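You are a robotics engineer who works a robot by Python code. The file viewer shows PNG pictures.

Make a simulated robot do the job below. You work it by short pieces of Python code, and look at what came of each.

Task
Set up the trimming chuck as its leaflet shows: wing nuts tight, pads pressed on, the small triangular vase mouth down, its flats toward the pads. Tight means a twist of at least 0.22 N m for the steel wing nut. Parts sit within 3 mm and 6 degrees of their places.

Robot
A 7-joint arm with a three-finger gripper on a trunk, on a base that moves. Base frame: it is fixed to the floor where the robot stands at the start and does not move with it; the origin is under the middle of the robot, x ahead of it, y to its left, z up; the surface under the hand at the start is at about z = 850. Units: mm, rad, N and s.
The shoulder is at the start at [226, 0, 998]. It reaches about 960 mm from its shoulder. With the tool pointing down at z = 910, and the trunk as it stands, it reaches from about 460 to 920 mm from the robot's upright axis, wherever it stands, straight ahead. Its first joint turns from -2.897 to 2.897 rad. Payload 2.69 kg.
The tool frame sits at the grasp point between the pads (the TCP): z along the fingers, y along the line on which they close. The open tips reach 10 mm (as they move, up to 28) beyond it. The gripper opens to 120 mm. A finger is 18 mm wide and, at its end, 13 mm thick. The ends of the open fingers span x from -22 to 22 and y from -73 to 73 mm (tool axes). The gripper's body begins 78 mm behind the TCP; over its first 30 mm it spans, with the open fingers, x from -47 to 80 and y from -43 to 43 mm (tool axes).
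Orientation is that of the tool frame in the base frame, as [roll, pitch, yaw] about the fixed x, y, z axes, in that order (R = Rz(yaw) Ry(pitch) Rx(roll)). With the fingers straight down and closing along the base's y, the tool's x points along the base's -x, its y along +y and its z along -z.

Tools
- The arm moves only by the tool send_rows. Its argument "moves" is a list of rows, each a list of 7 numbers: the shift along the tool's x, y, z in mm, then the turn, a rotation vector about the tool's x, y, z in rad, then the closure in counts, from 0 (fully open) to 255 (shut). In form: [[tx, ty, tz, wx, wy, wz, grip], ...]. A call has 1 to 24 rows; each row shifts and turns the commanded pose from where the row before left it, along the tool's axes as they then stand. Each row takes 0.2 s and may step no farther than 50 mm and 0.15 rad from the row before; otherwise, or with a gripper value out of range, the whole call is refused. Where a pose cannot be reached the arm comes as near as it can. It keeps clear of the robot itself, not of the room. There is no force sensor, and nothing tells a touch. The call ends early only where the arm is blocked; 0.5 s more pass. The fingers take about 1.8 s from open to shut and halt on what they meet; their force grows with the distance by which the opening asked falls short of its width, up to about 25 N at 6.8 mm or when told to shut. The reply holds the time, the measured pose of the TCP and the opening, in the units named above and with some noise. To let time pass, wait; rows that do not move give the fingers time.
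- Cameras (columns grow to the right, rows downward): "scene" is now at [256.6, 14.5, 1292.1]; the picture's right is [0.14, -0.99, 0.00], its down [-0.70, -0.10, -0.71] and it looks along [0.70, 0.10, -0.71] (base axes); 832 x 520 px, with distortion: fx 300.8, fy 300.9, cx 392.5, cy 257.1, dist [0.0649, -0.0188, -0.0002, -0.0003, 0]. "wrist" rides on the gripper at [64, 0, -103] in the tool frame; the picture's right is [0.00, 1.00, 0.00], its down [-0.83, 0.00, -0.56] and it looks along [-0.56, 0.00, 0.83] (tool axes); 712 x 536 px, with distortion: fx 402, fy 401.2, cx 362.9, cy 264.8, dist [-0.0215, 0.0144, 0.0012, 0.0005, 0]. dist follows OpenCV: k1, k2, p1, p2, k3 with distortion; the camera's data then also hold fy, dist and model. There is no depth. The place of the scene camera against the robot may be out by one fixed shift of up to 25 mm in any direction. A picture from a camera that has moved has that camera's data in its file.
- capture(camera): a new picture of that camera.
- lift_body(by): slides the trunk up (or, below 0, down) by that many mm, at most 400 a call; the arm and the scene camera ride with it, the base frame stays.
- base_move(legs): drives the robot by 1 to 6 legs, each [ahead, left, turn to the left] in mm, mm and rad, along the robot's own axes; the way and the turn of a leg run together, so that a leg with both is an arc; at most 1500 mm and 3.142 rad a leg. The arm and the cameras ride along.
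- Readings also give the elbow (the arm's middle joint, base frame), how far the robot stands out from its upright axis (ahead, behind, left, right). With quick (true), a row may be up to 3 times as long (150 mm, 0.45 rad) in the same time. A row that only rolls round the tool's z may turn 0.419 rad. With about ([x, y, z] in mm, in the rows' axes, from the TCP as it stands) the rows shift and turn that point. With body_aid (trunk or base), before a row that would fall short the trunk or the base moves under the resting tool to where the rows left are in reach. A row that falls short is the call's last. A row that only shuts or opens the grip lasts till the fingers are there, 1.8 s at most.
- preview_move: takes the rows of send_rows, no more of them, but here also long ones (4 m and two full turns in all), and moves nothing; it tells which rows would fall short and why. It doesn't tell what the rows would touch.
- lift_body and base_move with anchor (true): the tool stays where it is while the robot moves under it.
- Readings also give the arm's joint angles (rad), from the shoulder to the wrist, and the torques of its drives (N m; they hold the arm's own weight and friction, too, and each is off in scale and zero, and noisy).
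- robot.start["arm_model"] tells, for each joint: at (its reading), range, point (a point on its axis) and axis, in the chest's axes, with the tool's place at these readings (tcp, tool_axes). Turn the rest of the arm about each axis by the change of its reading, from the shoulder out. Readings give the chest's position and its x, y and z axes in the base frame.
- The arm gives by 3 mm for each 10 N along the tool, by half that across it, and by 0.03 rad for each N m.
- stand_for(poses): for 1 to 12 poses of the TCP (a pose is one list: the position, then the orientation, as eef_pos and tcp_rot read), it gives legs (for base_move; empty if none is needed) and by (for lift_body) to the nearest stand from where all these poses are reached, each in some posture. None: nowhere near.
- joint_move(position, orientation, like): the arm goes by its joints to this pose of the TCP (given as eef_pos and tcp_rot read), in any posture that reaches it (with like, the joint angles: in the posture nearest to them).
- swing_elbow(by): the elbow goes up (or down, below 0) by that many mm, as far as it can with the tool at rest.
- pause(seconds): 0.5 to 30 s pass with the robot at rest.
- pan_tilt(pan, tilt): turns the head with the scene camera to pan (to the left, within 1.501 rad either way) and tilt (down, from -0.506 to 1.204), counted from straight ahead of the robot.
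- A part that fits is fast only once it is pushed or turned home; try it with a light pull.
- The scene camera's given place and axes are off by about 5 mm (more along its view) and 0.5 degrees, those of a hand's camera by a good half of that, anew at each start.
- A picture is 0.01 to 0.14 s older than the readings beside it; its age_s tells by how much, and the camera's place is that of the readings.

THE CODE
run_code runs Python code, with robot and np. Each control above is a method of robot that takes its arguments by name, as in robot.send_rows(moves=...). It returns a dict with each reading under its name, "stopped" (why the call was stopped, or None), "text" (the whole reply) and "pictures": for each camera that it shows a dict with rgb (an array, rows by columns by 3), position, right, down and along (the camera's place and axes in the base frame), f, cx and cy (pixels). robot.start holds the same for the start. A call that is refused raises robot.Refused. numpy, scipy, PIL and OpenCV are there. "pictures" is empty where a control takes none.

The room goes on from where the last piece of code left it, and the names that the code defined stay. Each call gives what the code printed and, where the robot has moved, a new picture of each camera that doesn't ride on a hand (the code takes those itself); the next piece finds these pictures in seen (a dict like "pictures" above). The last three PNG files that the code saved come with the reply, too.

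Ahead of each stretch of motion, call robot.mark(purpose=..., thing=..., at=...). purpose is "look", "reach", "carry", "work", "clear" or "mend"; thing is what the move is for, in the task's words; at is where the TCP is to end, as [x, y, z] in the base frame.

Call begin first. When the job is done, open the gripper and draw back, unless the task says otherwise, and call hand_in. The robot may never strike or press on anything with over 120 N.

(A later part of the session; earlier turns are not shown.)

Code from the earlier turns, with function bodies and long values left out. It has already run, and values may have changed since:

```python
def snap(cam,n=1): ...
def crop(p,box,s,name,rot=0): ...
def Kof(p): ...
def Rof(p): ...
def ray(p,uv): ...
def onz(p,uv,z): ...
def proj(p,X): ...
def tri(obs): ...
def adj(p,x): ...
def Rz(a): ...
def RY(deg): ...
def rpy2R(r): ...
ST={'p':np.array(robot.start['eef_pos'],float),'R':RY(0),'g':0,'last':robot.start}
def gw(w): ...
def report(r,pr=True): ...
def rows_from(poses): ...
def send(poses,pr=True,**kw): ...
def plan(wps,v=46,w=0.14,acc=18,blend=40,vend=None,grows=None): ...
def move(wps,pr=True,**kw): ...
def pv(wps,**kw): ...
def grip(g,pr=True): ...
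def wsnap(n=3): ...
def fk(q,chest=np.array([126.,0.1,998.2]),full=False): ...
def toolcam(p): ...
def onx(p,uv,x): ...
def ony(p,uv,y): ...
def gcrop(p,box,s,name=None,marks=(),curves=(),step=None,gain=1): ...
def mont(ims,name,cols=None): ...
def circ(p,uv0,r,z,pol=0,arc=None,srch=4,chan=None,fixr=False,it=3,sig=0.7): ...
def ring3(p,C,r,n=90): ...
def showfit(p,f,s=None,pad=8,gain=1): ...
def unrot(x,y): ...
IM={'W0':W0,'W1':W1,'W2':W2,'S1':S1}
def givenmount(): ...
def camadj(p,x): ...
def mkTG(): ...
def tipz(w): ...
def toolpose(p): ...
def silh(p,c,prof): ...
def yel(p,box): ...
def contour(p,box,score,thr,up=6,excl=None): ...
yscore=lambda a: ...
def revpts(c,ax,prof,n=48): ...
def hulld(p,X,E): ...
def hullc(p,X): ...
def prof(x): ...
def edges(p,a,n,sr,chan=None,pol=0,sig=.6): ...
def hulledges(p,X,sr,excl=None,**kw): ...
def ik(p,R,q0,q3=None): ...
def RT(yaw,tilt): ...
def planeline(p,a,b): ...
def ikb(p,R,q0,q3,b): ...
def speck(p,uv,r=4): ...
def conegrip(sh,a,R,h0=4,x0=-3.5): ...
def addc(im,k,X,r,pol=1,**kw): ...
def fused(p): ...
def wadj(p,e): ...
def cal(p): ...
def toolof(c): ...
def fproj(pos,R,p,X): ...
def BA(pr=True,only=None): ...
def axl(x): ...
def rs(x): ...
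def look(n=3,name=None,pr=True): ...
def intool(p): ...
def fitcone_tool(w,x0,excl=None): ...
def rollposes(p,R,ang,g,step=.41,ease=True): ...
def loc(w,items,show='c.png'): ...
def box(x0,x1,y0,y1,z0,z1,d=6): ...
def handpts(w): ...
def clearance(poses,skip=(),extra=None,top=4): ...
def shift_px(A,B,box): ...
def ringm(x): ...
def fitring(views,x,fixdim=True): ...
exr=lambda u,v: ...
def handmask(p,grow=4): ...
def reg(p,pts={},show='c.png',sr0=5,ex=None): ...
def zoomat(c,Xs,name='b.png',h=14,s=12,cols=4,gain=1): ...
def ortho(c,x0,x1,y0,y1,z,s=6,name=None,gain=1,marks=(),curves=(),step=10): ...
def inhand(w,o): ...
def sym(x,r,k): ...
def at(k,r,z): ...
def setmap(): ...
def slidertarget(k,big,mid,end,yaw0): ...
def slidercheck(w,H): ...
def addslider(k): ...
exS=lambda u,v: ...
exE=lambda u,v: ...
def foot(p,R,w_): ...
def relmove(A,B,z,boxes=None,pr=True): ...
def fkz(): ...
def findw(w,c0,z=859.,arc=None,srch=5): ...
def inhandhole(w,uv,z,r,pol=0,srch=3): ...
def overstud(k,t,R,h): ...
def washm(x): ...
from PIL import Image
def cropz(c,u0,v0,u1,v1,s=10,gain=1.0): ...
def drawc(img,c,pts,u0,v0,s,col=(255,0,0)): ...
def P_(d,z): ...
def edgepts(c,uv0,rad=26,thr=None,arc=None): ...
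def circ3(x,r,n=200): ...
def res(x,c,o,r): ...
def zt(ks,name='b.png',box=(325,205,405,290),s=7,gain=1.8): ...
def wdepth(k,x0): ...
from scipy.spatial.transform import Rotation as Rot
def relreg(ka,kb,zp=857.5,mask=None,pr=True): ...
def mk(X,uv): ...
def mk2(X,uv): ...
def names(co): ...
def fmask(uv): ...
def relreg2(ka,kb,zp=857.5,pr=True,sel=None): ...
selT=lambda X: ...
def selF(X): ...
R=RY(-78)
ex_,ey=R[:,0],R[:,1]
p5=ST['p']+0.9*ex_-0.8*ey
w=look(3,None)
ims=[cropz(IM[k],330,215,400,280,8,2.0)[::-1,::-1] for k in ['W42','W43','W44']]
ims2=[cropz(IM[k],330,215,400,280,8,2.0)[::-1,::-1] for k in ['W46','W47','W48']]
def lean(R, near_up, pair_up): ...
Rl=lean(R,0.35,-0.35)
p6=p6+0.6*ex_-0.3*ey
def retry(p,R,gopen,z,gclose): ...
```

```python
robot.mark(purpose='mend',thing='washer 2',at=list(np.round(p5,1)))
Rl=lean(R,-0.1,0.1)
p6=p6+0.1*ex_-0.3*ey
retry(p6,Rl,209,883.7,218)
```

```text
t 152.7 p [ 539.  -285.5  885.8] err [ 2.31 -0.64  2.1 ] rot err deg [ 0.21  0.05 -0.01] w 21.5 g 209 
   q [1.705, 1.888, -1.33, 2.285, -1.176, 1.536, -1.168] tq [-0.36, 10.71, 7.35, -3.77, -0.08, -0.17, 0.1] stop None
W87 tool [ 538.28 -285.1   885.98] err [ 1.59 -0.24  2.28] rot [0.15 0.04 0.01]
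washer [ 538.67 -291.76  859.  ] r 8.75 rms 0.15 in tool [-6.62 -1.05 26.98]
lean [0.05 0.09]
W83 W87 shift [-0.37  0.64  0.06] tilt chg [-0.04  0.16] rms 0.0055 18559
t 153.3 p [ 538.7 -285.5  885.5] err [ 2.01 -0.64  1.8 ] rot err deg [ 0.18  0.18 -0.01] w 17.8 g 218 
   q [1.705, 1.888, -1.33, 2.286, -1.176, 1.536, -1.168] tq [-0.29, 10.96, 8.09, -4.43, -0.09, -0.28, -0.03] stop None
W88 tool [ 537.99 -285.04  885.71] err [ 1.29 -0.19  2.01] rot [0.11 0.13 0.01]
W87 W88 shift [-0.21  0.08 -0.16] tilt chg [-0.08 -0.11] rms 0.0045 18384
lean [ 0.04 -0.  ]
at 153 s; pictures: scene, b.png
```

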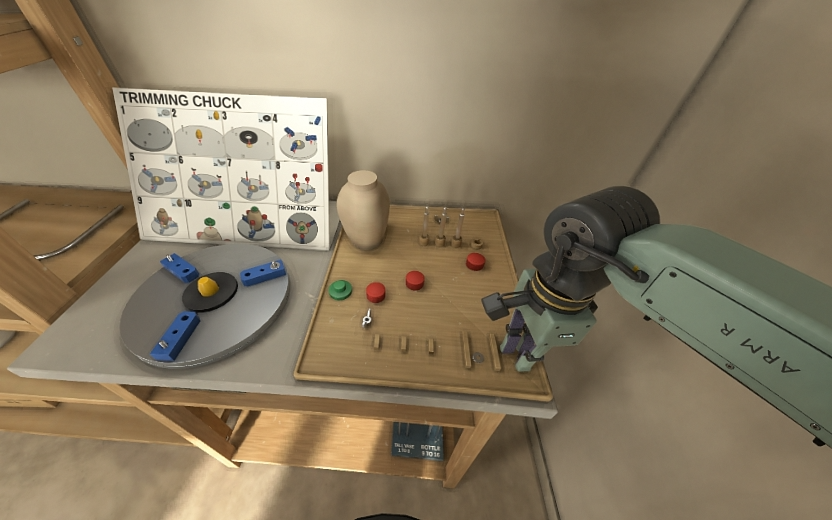

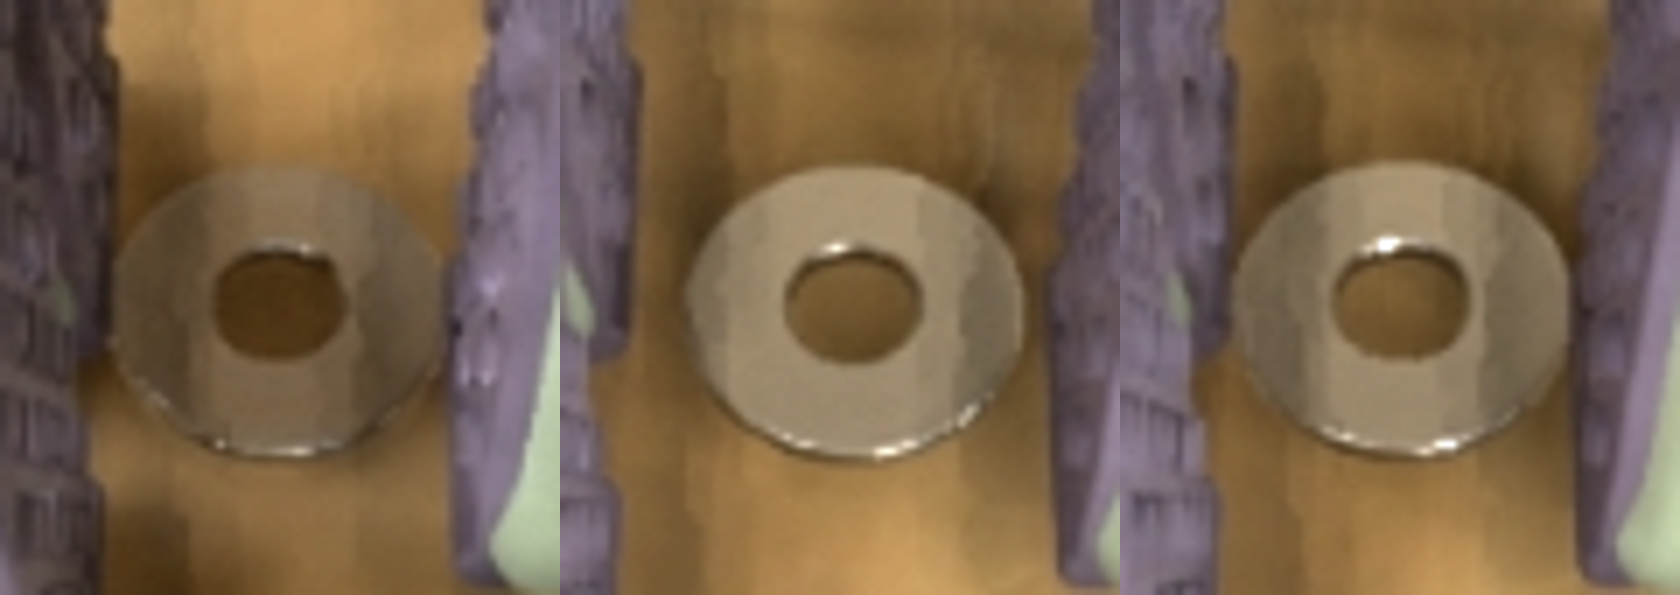

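```python
k0=w['id'] if False else 'W88'
grip(225)
w=look(3,None); zt(['W50',k0,w['id']]); relreg2(k0,w['id'],858,sel=selF)
```

```text
t 153.9 p [ 539.7 -284.3  886.1] err [3.01 0.56 2.4 ] rot err deg [ 0.1   0.03 -0.01] w 13.9 g 225 
   q [1.703, 1.89, -1.328, 2.285, -1.175, 1.536, -1.168] tq [0.48, 10.56, 6.64, -2.67, 0.14, 0.28, 0.06] stop None
W89 tool [ 538.99 -284.76  886.27] err [2.3  0.09 2.57] rot [ 0.11 -0.01  0.01]
W88 W89 shift [0.79 0.2  0.94] tilt chg [ 0.21 -0.  ] rms 0.0045 18394
at 154 s; pictures: scene, b.png
```

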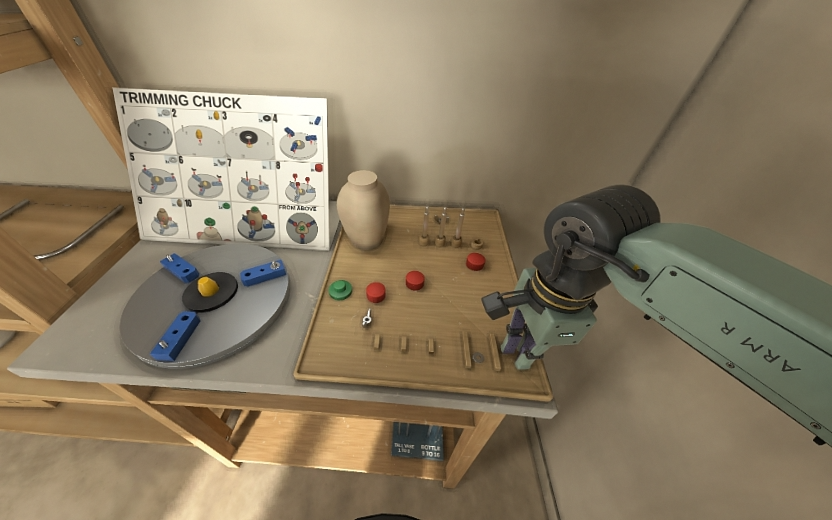

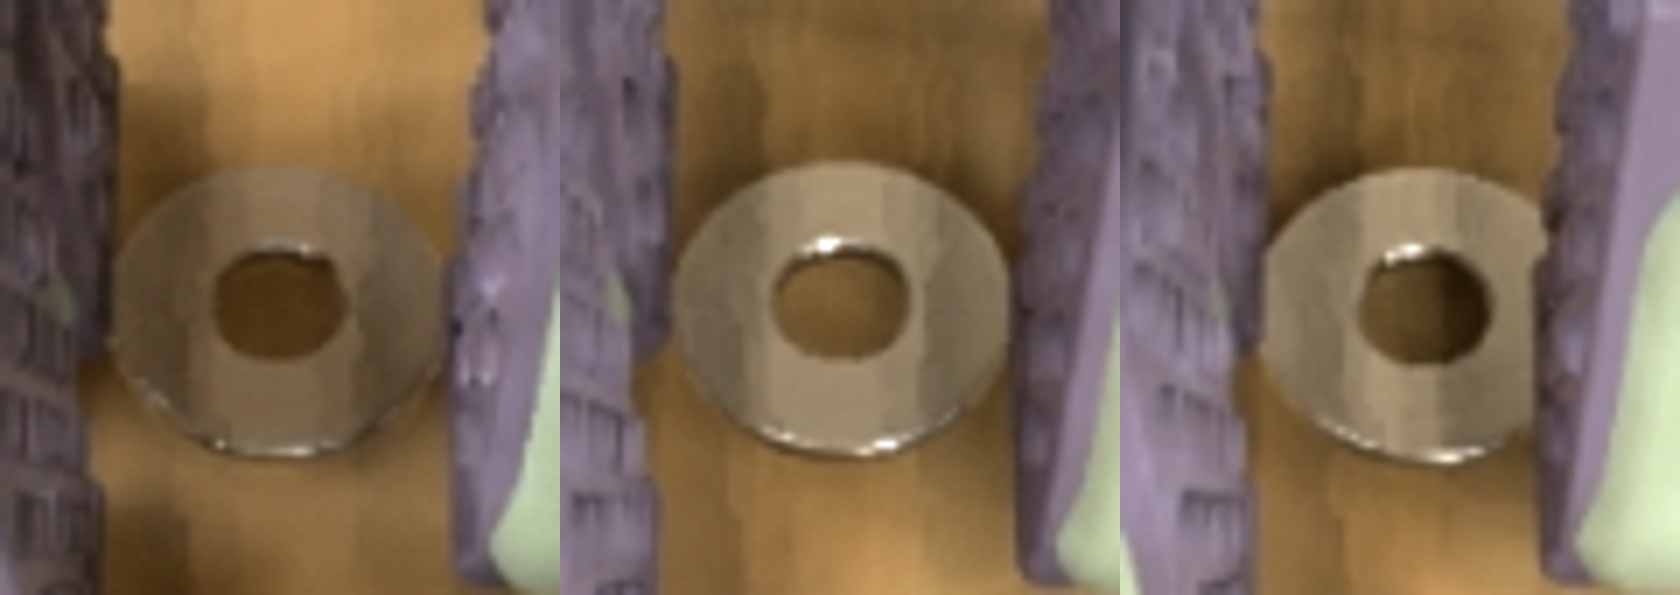

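```python
robot.mark(purpose='mend',thing='washer 2',at=list(np.round(p5,1)))
Rl=lean(R,-0.1,0.7)
p6=p6-0.7*ex_-0.8*ey
retry(p6,Rl,210,883.9,220)
```

```text
t 155.2 p [ 538.1 -283.9  886.4] err [2.05 1.81 2.5 ] rot err deg [-0.    0.21 -0.01] w 20.3 g 210 
   q [1.716, 1.885, -1.325, 2.293, -1.182, 1.531, -1.169] tq [0.37, 10.3, 6.77, -4.16, -0.29, 0.1, -0.02] stop None
W90 tool [ 537.39 -284.61  885.88] err [1.33 1.09 1.98] rot [-0.03  0.1   0.05]
washer [ 538.17 -290.79  859.  ] r 8.76 rms 0.17 in tool [-6.16 -0.8  26.89]
lean [-0.11  0.6 ]
W83 W90 shift [-1.38  0.19  0.13] tilt chg [0.55 0.14] rms 0.0050 18510
t 155.8 p [ 538.1 -284.   886.4] err [2.05 1.71 2.5 ] rot err deg [-0.    0.21 -0.13] w 16.7 g 220 
   q [1.714, 1.885, -1.325, 2.293, -1.182, 1.532, -1.169] tq [0.0, 11.16, 7.69, -3.96, -0.1, -0.18, 0.05] stop None
W91 tool [ 537.42 -284.71  885.88] err [1.36 1.   1.98] rot [-0.03  0.11 -0.01]
W90 W91 shift [-0.12 -0.09 -0.24] tilt chg [0.1  0.06] rms 0.0047 18416
lean [-0.11  0.59]
at 156 s; pictures: scene, b.png
```

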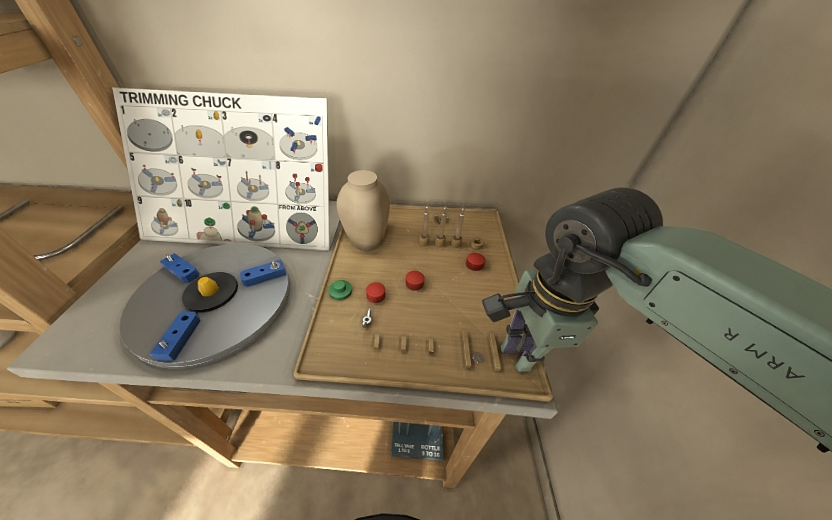

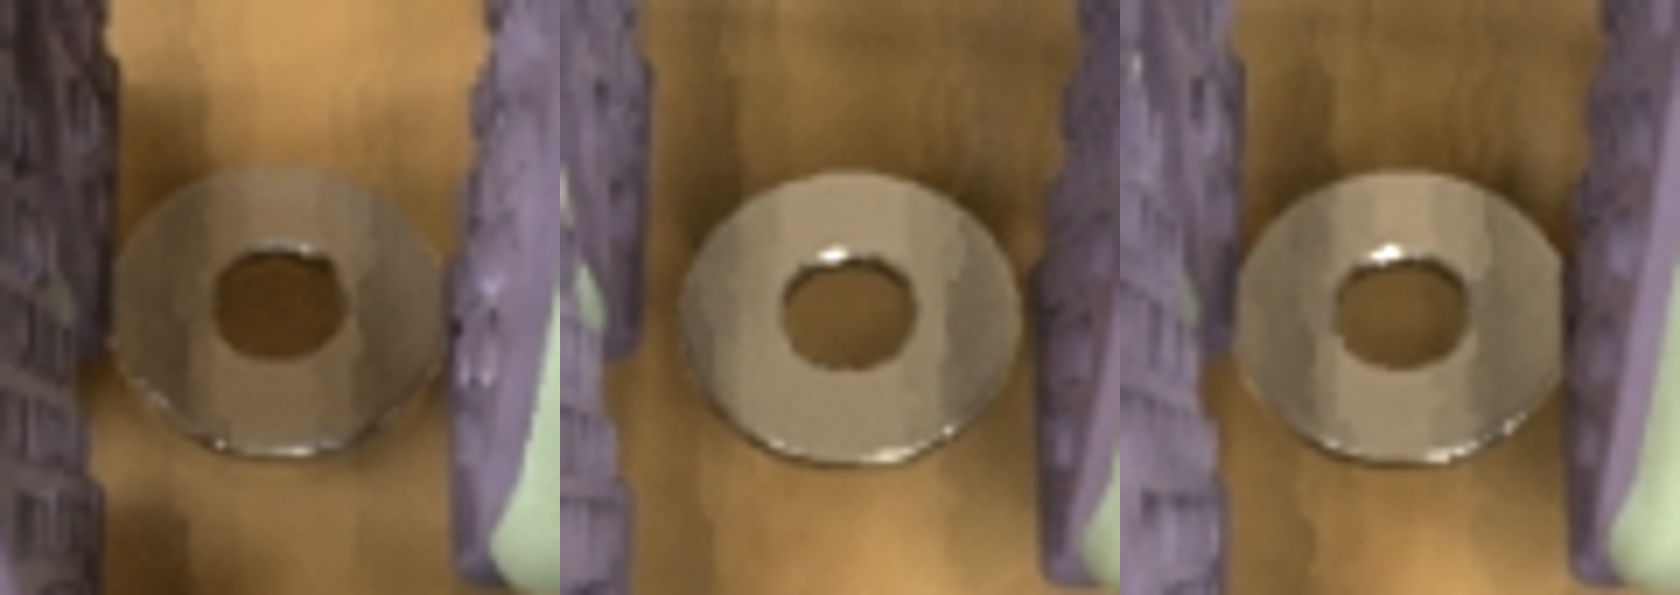

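```python
robot.mark(purpose='carry',thing='washer 2',at=[536,-285.7,892])
send([(np.r_[p6[:2],885.6],Rl,220),(np.r_[p6[:2],888],Rl,220),(np.r_[p6[:2],891],Rl,220)])
w=look(3,None); zt(['W51','W91',w['id']])
```

```text
t 156.7 p [ 538.  -285.9  892.4] err [ 1.95 -0.19  1.4 ] rot err deg [-0.    0.21 -0.01] w 16.3 g 220 
   q [1.717, 1.888, -1.309, 2.286, -1.168, 1.541, -1.175] tq [0.0, 11.39, 8.28, -3.83, 0.03, -0.06, 0.09] stop None
W92 tool [ 536.81 -286.18  892.53] err [ 0.75 -0.47  1.53] rot [-0.04  0.13  0.03]
at 157 s; pictures: scene, b.png
```

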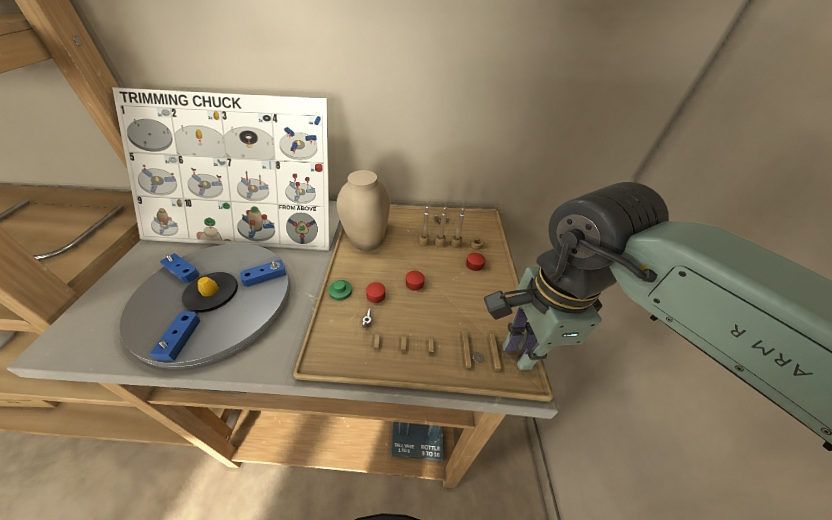

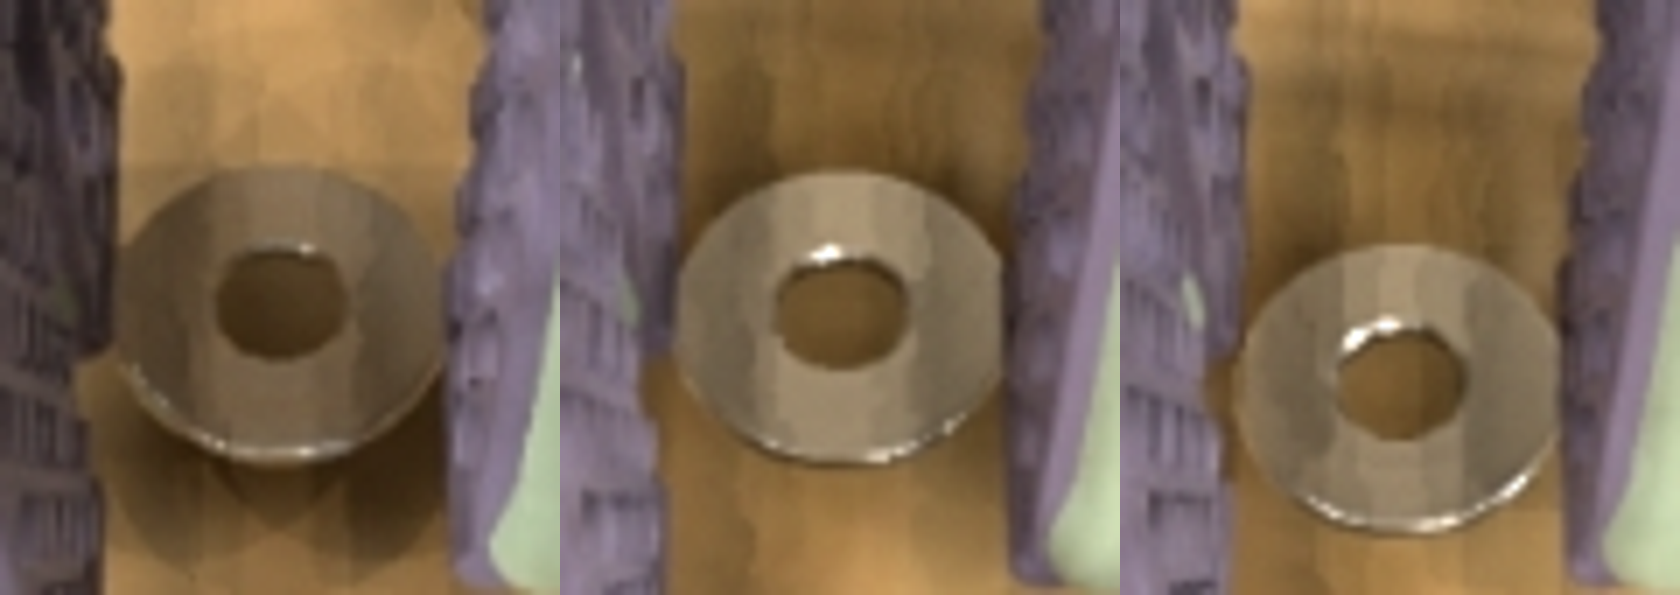

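```python
robot.mark(purpose='mend',thing='washer 2',at=list(np.round(p5,1)))
Rl=lean(R,-0.05,0.55)
p6=p6+0.3*ex_-0.7*ey
def retry2(p,R,gopen,z,gclose):
    send([(np.r_[p[:2],889],R,gopen),(np.r_[p[:2],887.3],R,gopen),(np.r_[p[:2],885.8],R,gopen),(np.r_[p[:2],z],R,gopen)])
    w=look(2,None); k0=w['id']; tp,tR=toolof(w); f=findw(w,tp+tR@np.array([-6.7,0,27.5])); print('lean',np.degrees(tR[2,:2])); relreg2('W83',k0,858,sel=selF)
    grip(gclose)
    w=look(3,None); zt(['W50',k0,w['id']]); relreg2(k0,w['id'],858,sel=selF); print('lean',np.degrees(toolof(w)[1][2,:2]))
retry2(p6,Rl,210,883.9,219)
```

```text
t 157.9 p [ 537.  -285.   886.2] err [1.69 0.56 2.3 ] rot err deg [-0.02  0.05 -0.13] w 21.2 g 210 
   q [1.717, 1.883, -1.323, 2.295, -1.182, 1.532, -1.169] tq [-0.69, 10.93, 7.53, -4.13, -0.05, -0.11, 0.08] stop None
W93 tool [ 536.61 -284.98  885.86] err [1.3  0.58 1.96] rot [-0.    0.01 -0.01]
washer [ 538.59 -290.92  859.  ] r 8.73 rms 0.17 in tool [-6.2   0.45 26.87]
lean [-0.05  0.54]
W83 W93 shift [-2.33  0.11  0.19] tilt chg [0.55 0.12] rms 0.0049 18349
t 158.5 p [ 536.9 -284.9  886.3] err [1.59 0.66 2.4 ] rot err deg [-0.02  0.05 -0.13] w 16.9 g 219 
   q [1.717, 1.883, -1.323, 2.295, -1.18, 1.534, -1.169] tq [-0.25, 11.4, 7.61, -3.85, -0.08, -0.28, 0.09] stop None
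W94 tool [ 536.52 -284.89  885.91] err [1.21 0.67 2.01] rot [-0.01  0.03 -0.01]
W93 W94 shift [-0.15  0.04 -0.2 ] tilt chg [0.01 0.02] rms 0.0057 18366
lean [-0.05  0.52]
at 159 s; pictures: scene, b.png
```

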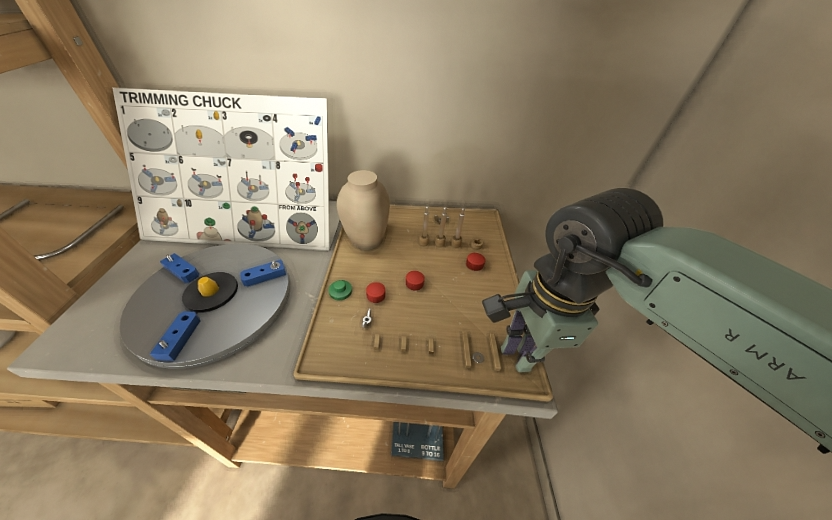

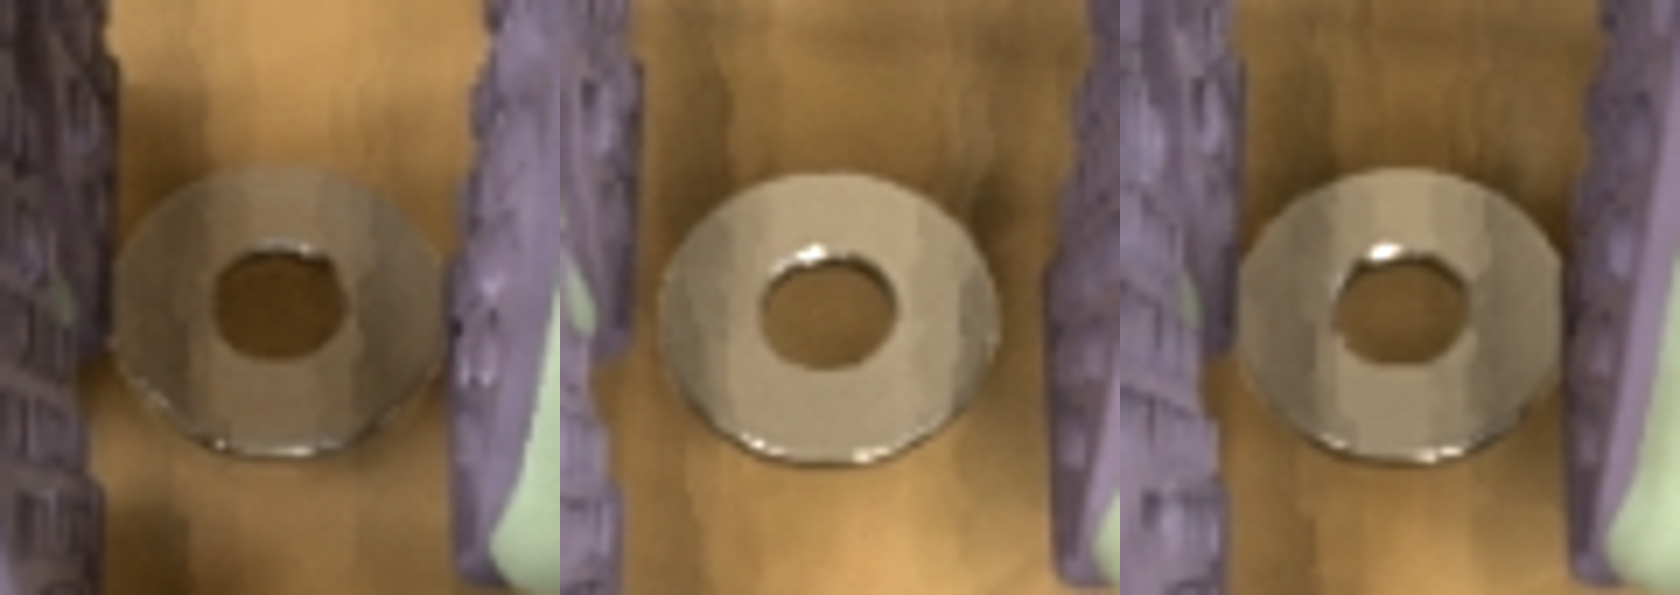

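```python
robot.mark(purpose='carry',thing='washer 2',at=[535.3,-285.6,891])
send([(np.r_[p6[:2],885.4],Rl,219),(np.r_[p6[:2],887],Rl,219),(np.r_[p6[:2],889.5],Rl,219)])
w=look(3,None); zt(['W51','W94',w['id']])
```

```text
t 159.6 p [ 536.7 -285.3  890.5] err [1.39 0.26 1.  ] rot err deg [-0.02  0.05 -0.01] w 16.5 g 219 
   q [1.717, 1.887, -1.312, 2.288, -1.171, 1.541, -1.173] tq [0.14, 10.69, 8.77, -4.37, -0.1, -0.18, 0.15] stop None
W95 tool [ 536.6  -285.29  890.93] err [1.29 0.27 1.43] rot [-0.06  0.    0.02]
at 160 s; pictures: scene, b.png
```

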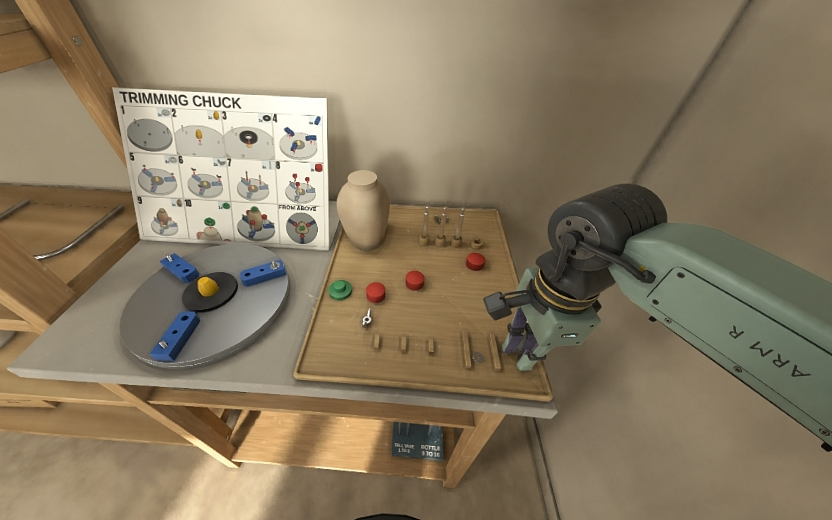

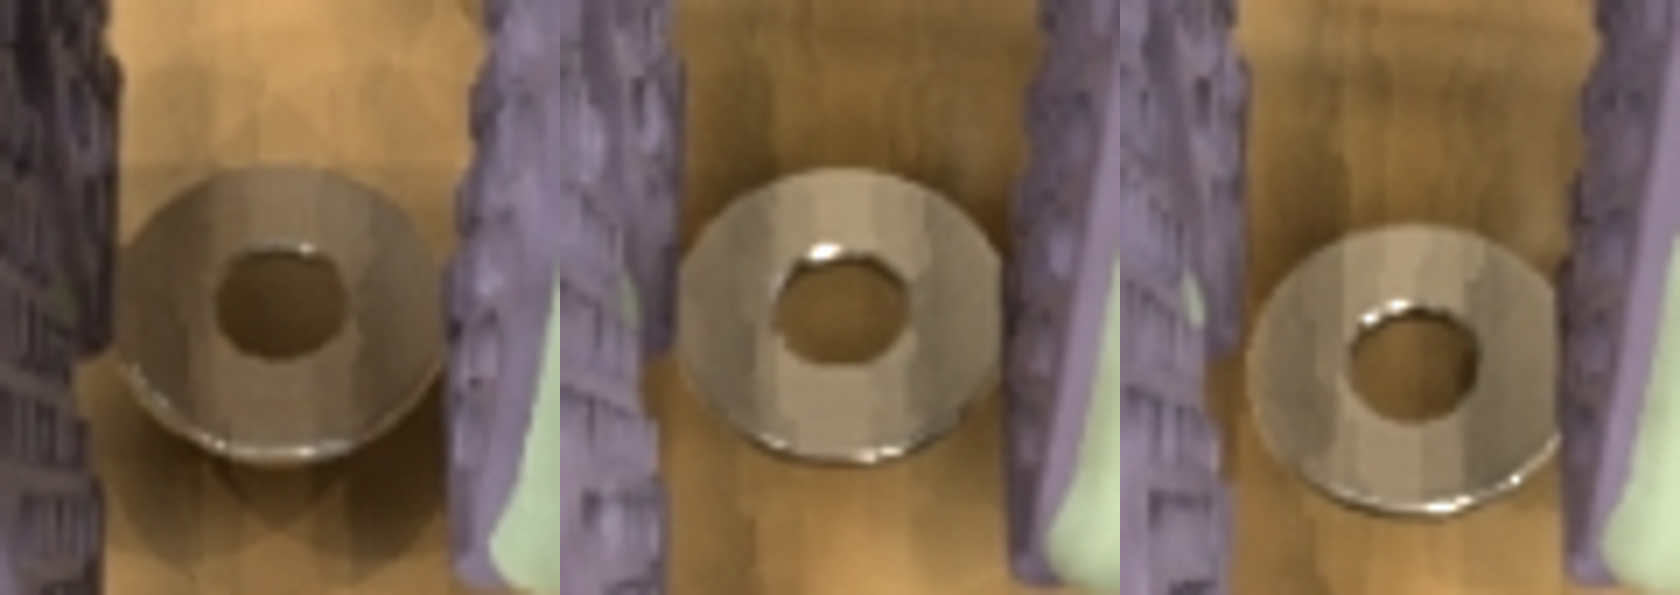

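```python
robot.mark(purpose='mend',thing='washer 2',at=list(np.round(p5,1)))
Rl=lean(R,-0.05,0.35)
p6=p6-1.9*ex_-0.3*ey
retry2(p6,Rl,210,883.9,220)
```

```text
t 160.5 p [ 537.9 -286.8  885.4] err [2.49 0.68 1.5 ] rot err deg [-0.13  0.3   0.1 ] w 21.1 g 210 
   q [1.712, 1.885, -1.328, 2.286, -1.18, 1.541, -1.175] tq [0.12, 10.35, 7.76, -3.95, -0.2, -0.15, 0.05] stop None
W96 tool [ 537.46 -287.16  885.23] err [2.05 0.32 1.33] rot [-0.11  0.27  0.08]
washer [ 538.91 -292.28  859.  ] r 7.0 rms 0.33 in tool [-5.27  0.32 26.23]
lean [-0.1   0.06]
W83 W96 shift [-1.65 -2.03 -0.1 ] tilt chg [0.08 0.12] rms 0.0055 17392
t 161.1 p [ 537.6 -286.8  885.6] err [2.19 0.68 1.7 ] rot err deg [-0.13  0.3   0.1 ] w 16.8 g 220 
   q [1.712, 1.885, -1.328, 2.286, -1.18, 1.541, -1.175] tq [-0.15, 11.38, 7.58, -3.41, 0.01, -0.1, 0.05] stop None
W97 tool [ 537.16 -287.18  885.44] err [1.75 0.3  1.54] rot [-0.12  0.27  0.08]
W96 W97 shift [-0.3   0.02  0.17] tilt chg [-0.03 -0.02] rms 0.0047 18256
lean [-0.11  0.06]
at 161 s; pictures: scene, b.png
```

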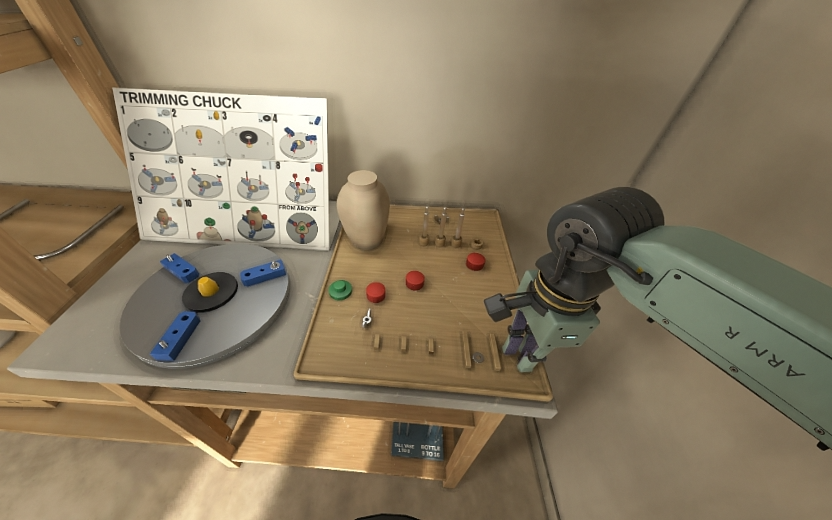

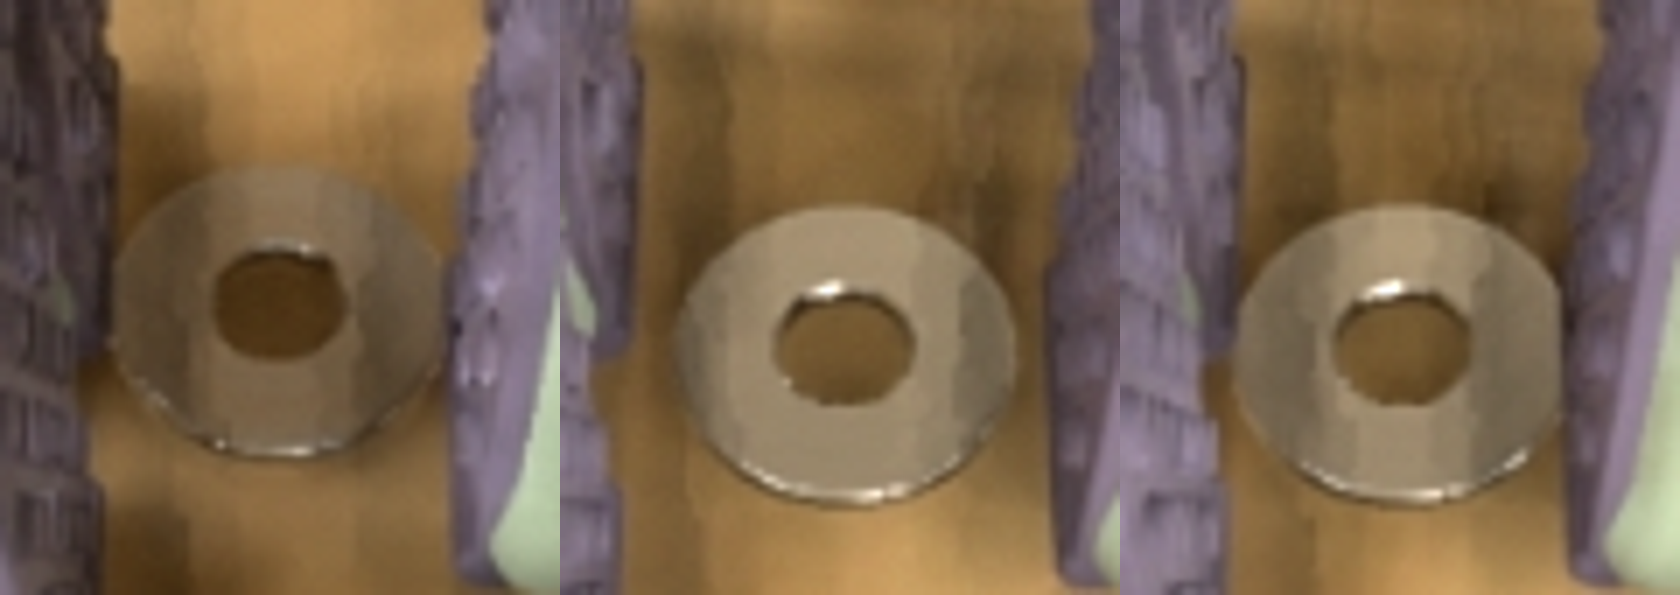

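```python
robot.mark(purpose='mend',thing='washer 2',at=list(np.round(p5,1)))
Rl=lean(R,0,0.45)
p6=p6+1.9*ex_-0.2*ey
retry(p6,Rl,210,884.2,217)
k1=[k for k in IM if k.startswith('W')][-1]
send([(np.r_[p6[:2],882],Rl,217),(np.r_[p6[:2],879.3],Rl,217)])
w=look(3,None); zt(['W50',k1,w['id']]); relreg2(k1,w['id'],858,sel=selF); print('lean',np.degrees(toolof(w)[1][2,:2]))
```

```text
t 162.3 p [ 536.  -284.9  886.6] err [1.18 0.76 2.4 ] rot err deg [-0.2   0.38  0.1 ] w 21.0 g 210 
   q [1.712, 1.885, -1.326, 2.29, -1.178, 1.539, -1.169] tq [0.51, 10.63, 7.63, -4.49, -0.31, -0.02, -0.02] stop None
W98 tool [ 535.99 -285.3   886.51] err [1.17 0.37 2.31] rot [-0.15  0.33  0.15]
washer [ 536.62 -291.58  859.  ] r 8.79 rms 0.19 in tool [-6.24 -0.75 27.51]
lean [-0.08  0.1 ]
W83 W98 shift [-2.33 -0.17  0.01] tilt chg [0.02 0.05] rms 0.0053 18117
t 162.9 p [ 535.7 -285.3  886.5] err [0.88 0.36 2.3 ] rot err deg [-0.16 -0.08  0.1 ] w 18.0 g 217 
   q [1.717, 1.881, -1.323, 2.295, -1.182, 1.536, -1.171] tq [-0.63, 11.32, 7.93, -4.13, -0.21, -0.41, 0.05] stop None
W99 tool [ 535.69 -285.72  886.43] err [ 0.88 -0.05  2.23] rot [-0.1  -0.13  0.06]
W98 W99 shift [-0.31 -0.46 -0.08] tilt chg [0.41 0.12] rms 0.0045 18059
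lean [-0.13  0.55]
t 163.5 p [ 535.5 -285.3  886.4] err [0.68 0.36 7.1 ] rot err deg [-0.16 -0.08  0.1 ] w 17.5 g 217 
   q [1.716, 1.881, -1.325, 2.295, -1.183, 1.536, -1.171] tq [-0.76, 9.86, 4.31, -2.72, -0.29, -0.44, 0.13] stop None
W100 tool [ 535.45 -285.72  886.32] err [ 0.63 -0.06  7.02] rot [-0.13 -0.13  0.06]
W99 W100 shift [-0.18 -0.01 -0.11] tilt chg [ 0.02 -0.06] rms 0.0036 18063
lean [-0.16  0.55]
at 164 s; pictures: scene, b.png
```

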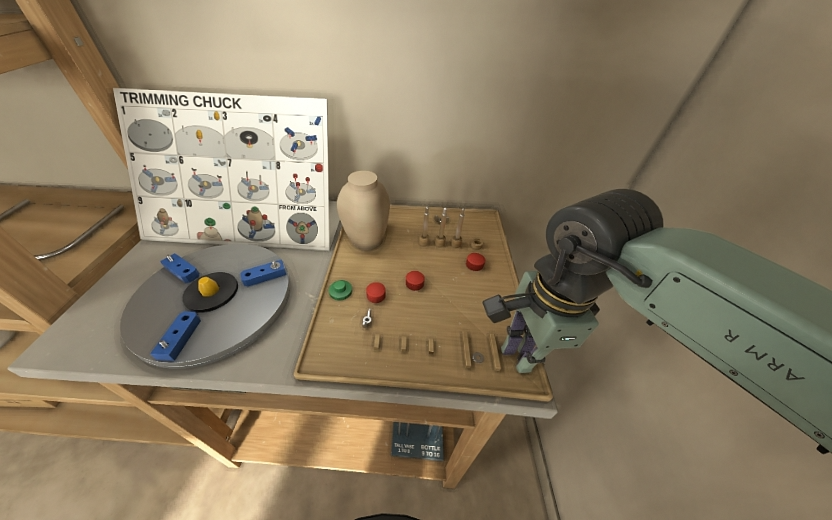

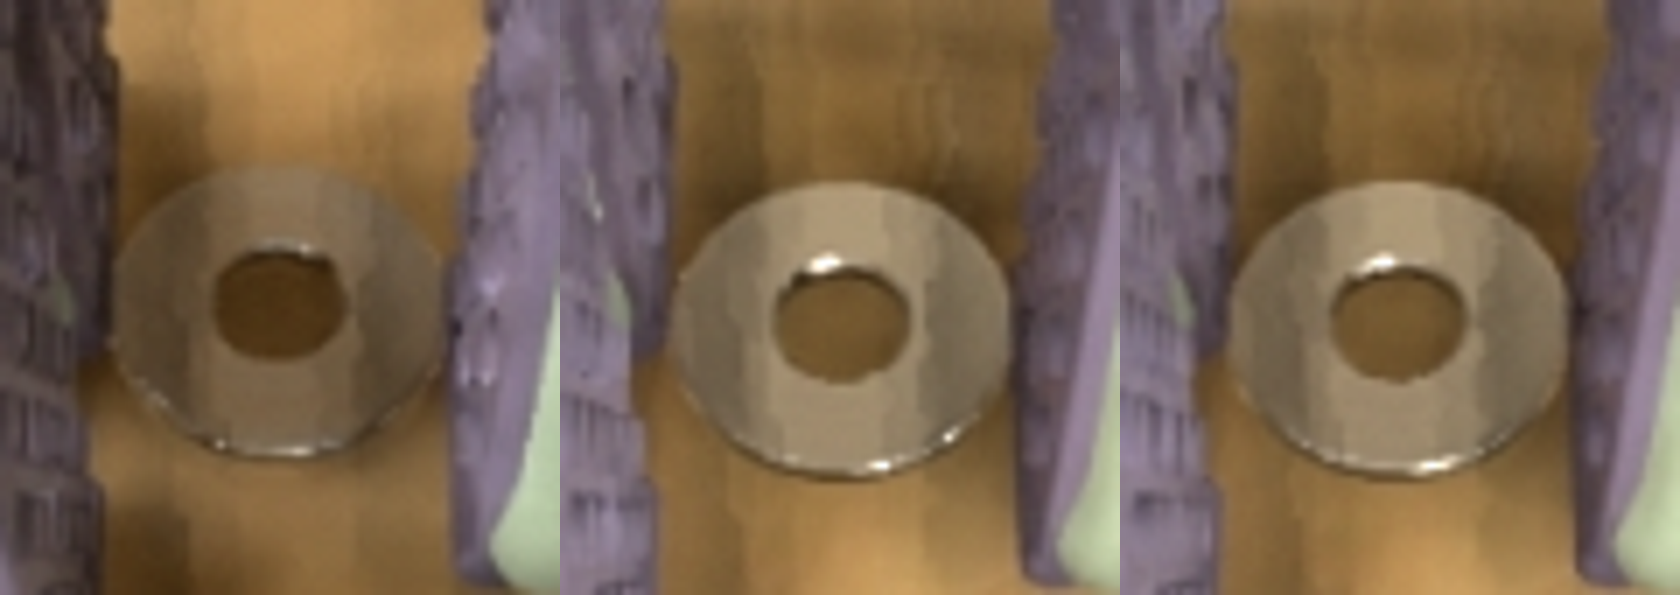

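```python
grip(224)
w=look(3,None); zt(['W50','W100',w['id']]); relreg2('W100',w['id'],858,sel=selF); print('lean',np.degrees(toolof(w)[1][2,:2]))
```

```text
t 164.2 p [ 535.7 -285.3  887.1] err [0.88 0.36 7.8 ] rot err deg [-0.09  0.17  0.04] w 15.5 g 224 
   q [1.714, 1.883, -1.325, 2.29, -1.18, 1.539, -1.171] tq [-0.7, 9.5, 3.76, -2.27, -0.26, -0.41, 0.09] stop None
W101 tool [ 535.59 -285.26  886.65] err [0.77 0.4  7.35] rot [-0.13  0.16  0.06]
W100 W101 shift [0.14 0.03 0.49] tilt chg [-0.13 -0.01] rms 0.0040 18036
lean [-0.09  0.27]
at 164 s; pictures: scene, b.png
```

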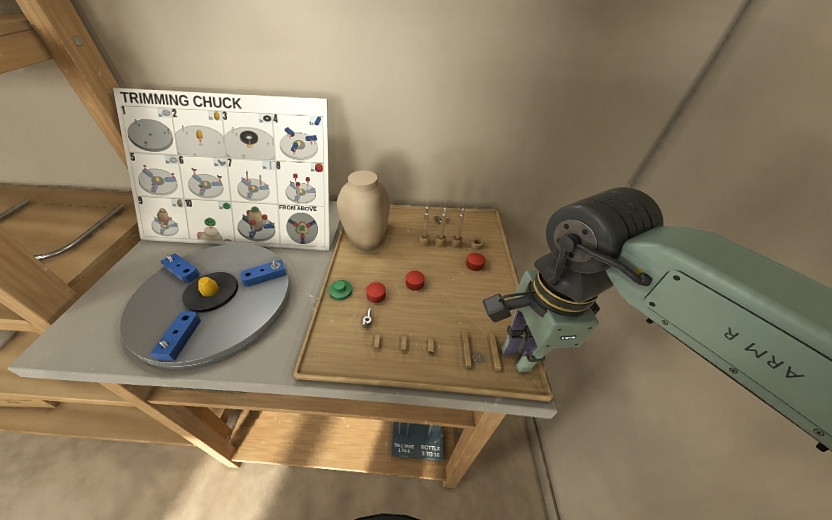

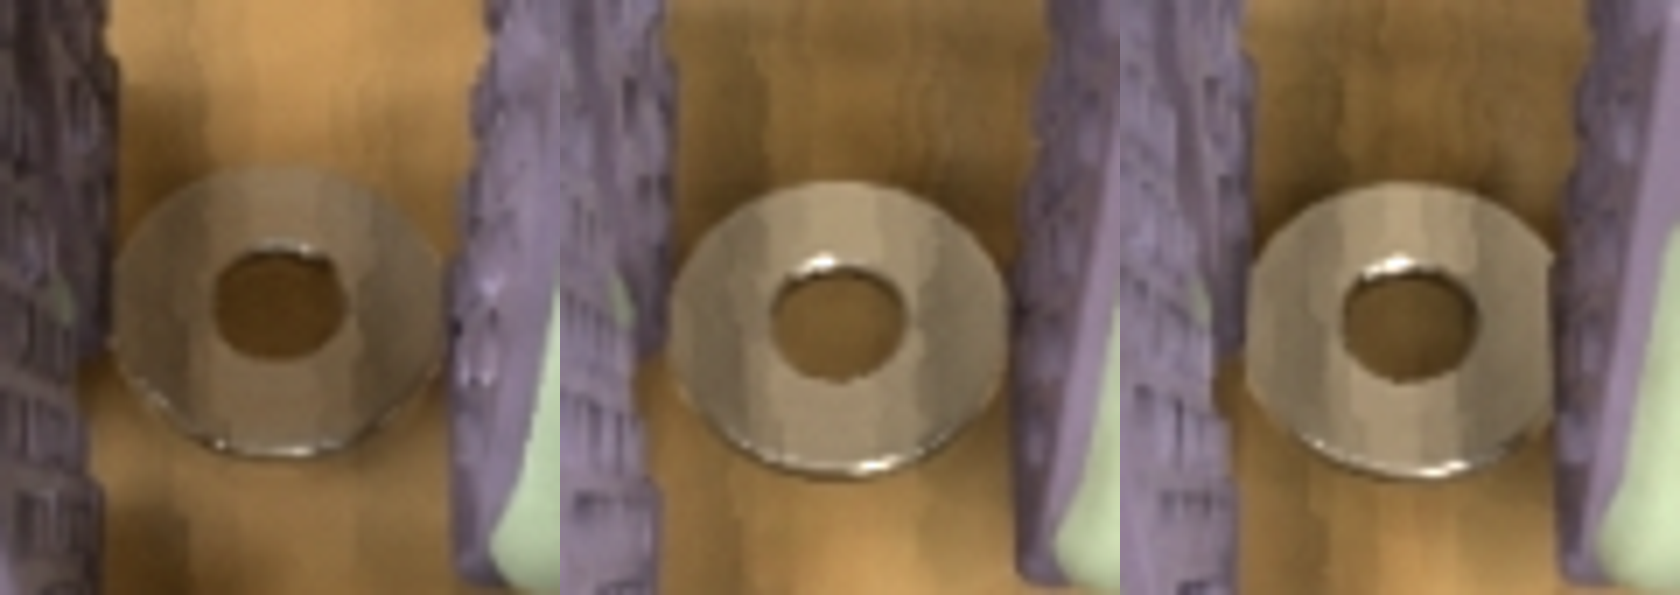

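```python
robot.mark(purpose='mend',thing='washer 2',at=list(np.round(p5,1)))
cwc=p6-5.9*ex_-0.5*ey
R=RY(-90); ex_,ey=R[:,0],R[:,1]
Rl=lean(R,0,0.3)
p7=cwc+6.7*ex_
pa=ST['p'].copy()
send([(np.r_[pa[:2],884],ST['R'],ST['g']),(np.r_[pa[:2],888],ST['R'],ST['g']),(np.r_[(pa+p7)[:2]/2,889],RY(-84),209),(np.r_[p7[:2],888.5],Rl,209),(np.r_[p7[:2],886],Rl,209),(np.r_[p7[:2],884.0],Rl,209)])
w=look(2,None); k0=w['id']; tp,tR=toolof(w); f=findw(w,tp+tR@np.array([-6.7,0,27.5])); print('lean',np.degrees(tR[2,:2]))
grip(221)
w=look(3,None); zt(['W50',k0,w['id']]); relreg2(k0,w['id'],858,sel=selF); print('lean',np.degrees(toolof(w)[1][2,:2]))
```

```text
t 165.7 p [ 537.3 -285.   885.7] err [ 1.74 -0.16  1.7 ] rot err deg [ 0.    0.09 -0.05] w 22.1 g 209 
   q [1.705, 1.866, -1.316, 2.29, -1.185, 1.559, -0.948] tq [-0.56, 11.26, 7.93, -4.28, -0.15, 0.0, -0.04] stop None
W102 tool [ 537.08 -285.3   885.64] err [ 1.52 -0.46  1.64] rot [-0.01  0.13 -0.1 ]
washer [ 536.2  -291.61  859.  ] r 8.76 rms 0.21 in tool [-6.31 -0.94 26.64]
lean [-0.01  0.17]
t 166.2 p [ 537.1 -285.1  885.4] err [ 1.54 -0.26  1.4 ] rot err deg [-0.06  0.21 -0.22] w 17.5 g 221 
   q [1.703, 1.866, -1.318, 2.288, -1.185, 1.559, -0.948] tq [-0.5, 11.21, 8.26, -4.08, -0.11, -0.37, 0.04] stop None
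W103 tool [ 536.88 -285.36  885.39] err [ 1.32 -0.52  1.39] rot [-0.04  0.24 -0.2 ]
W102 W103 shift [-0.25 -0.06 -0.34] tilt chg [-0.03 -0.01] rms 0.0039 18025
lean [-0.04  0.06]
at 166 s; pictures: scene, b.png
```

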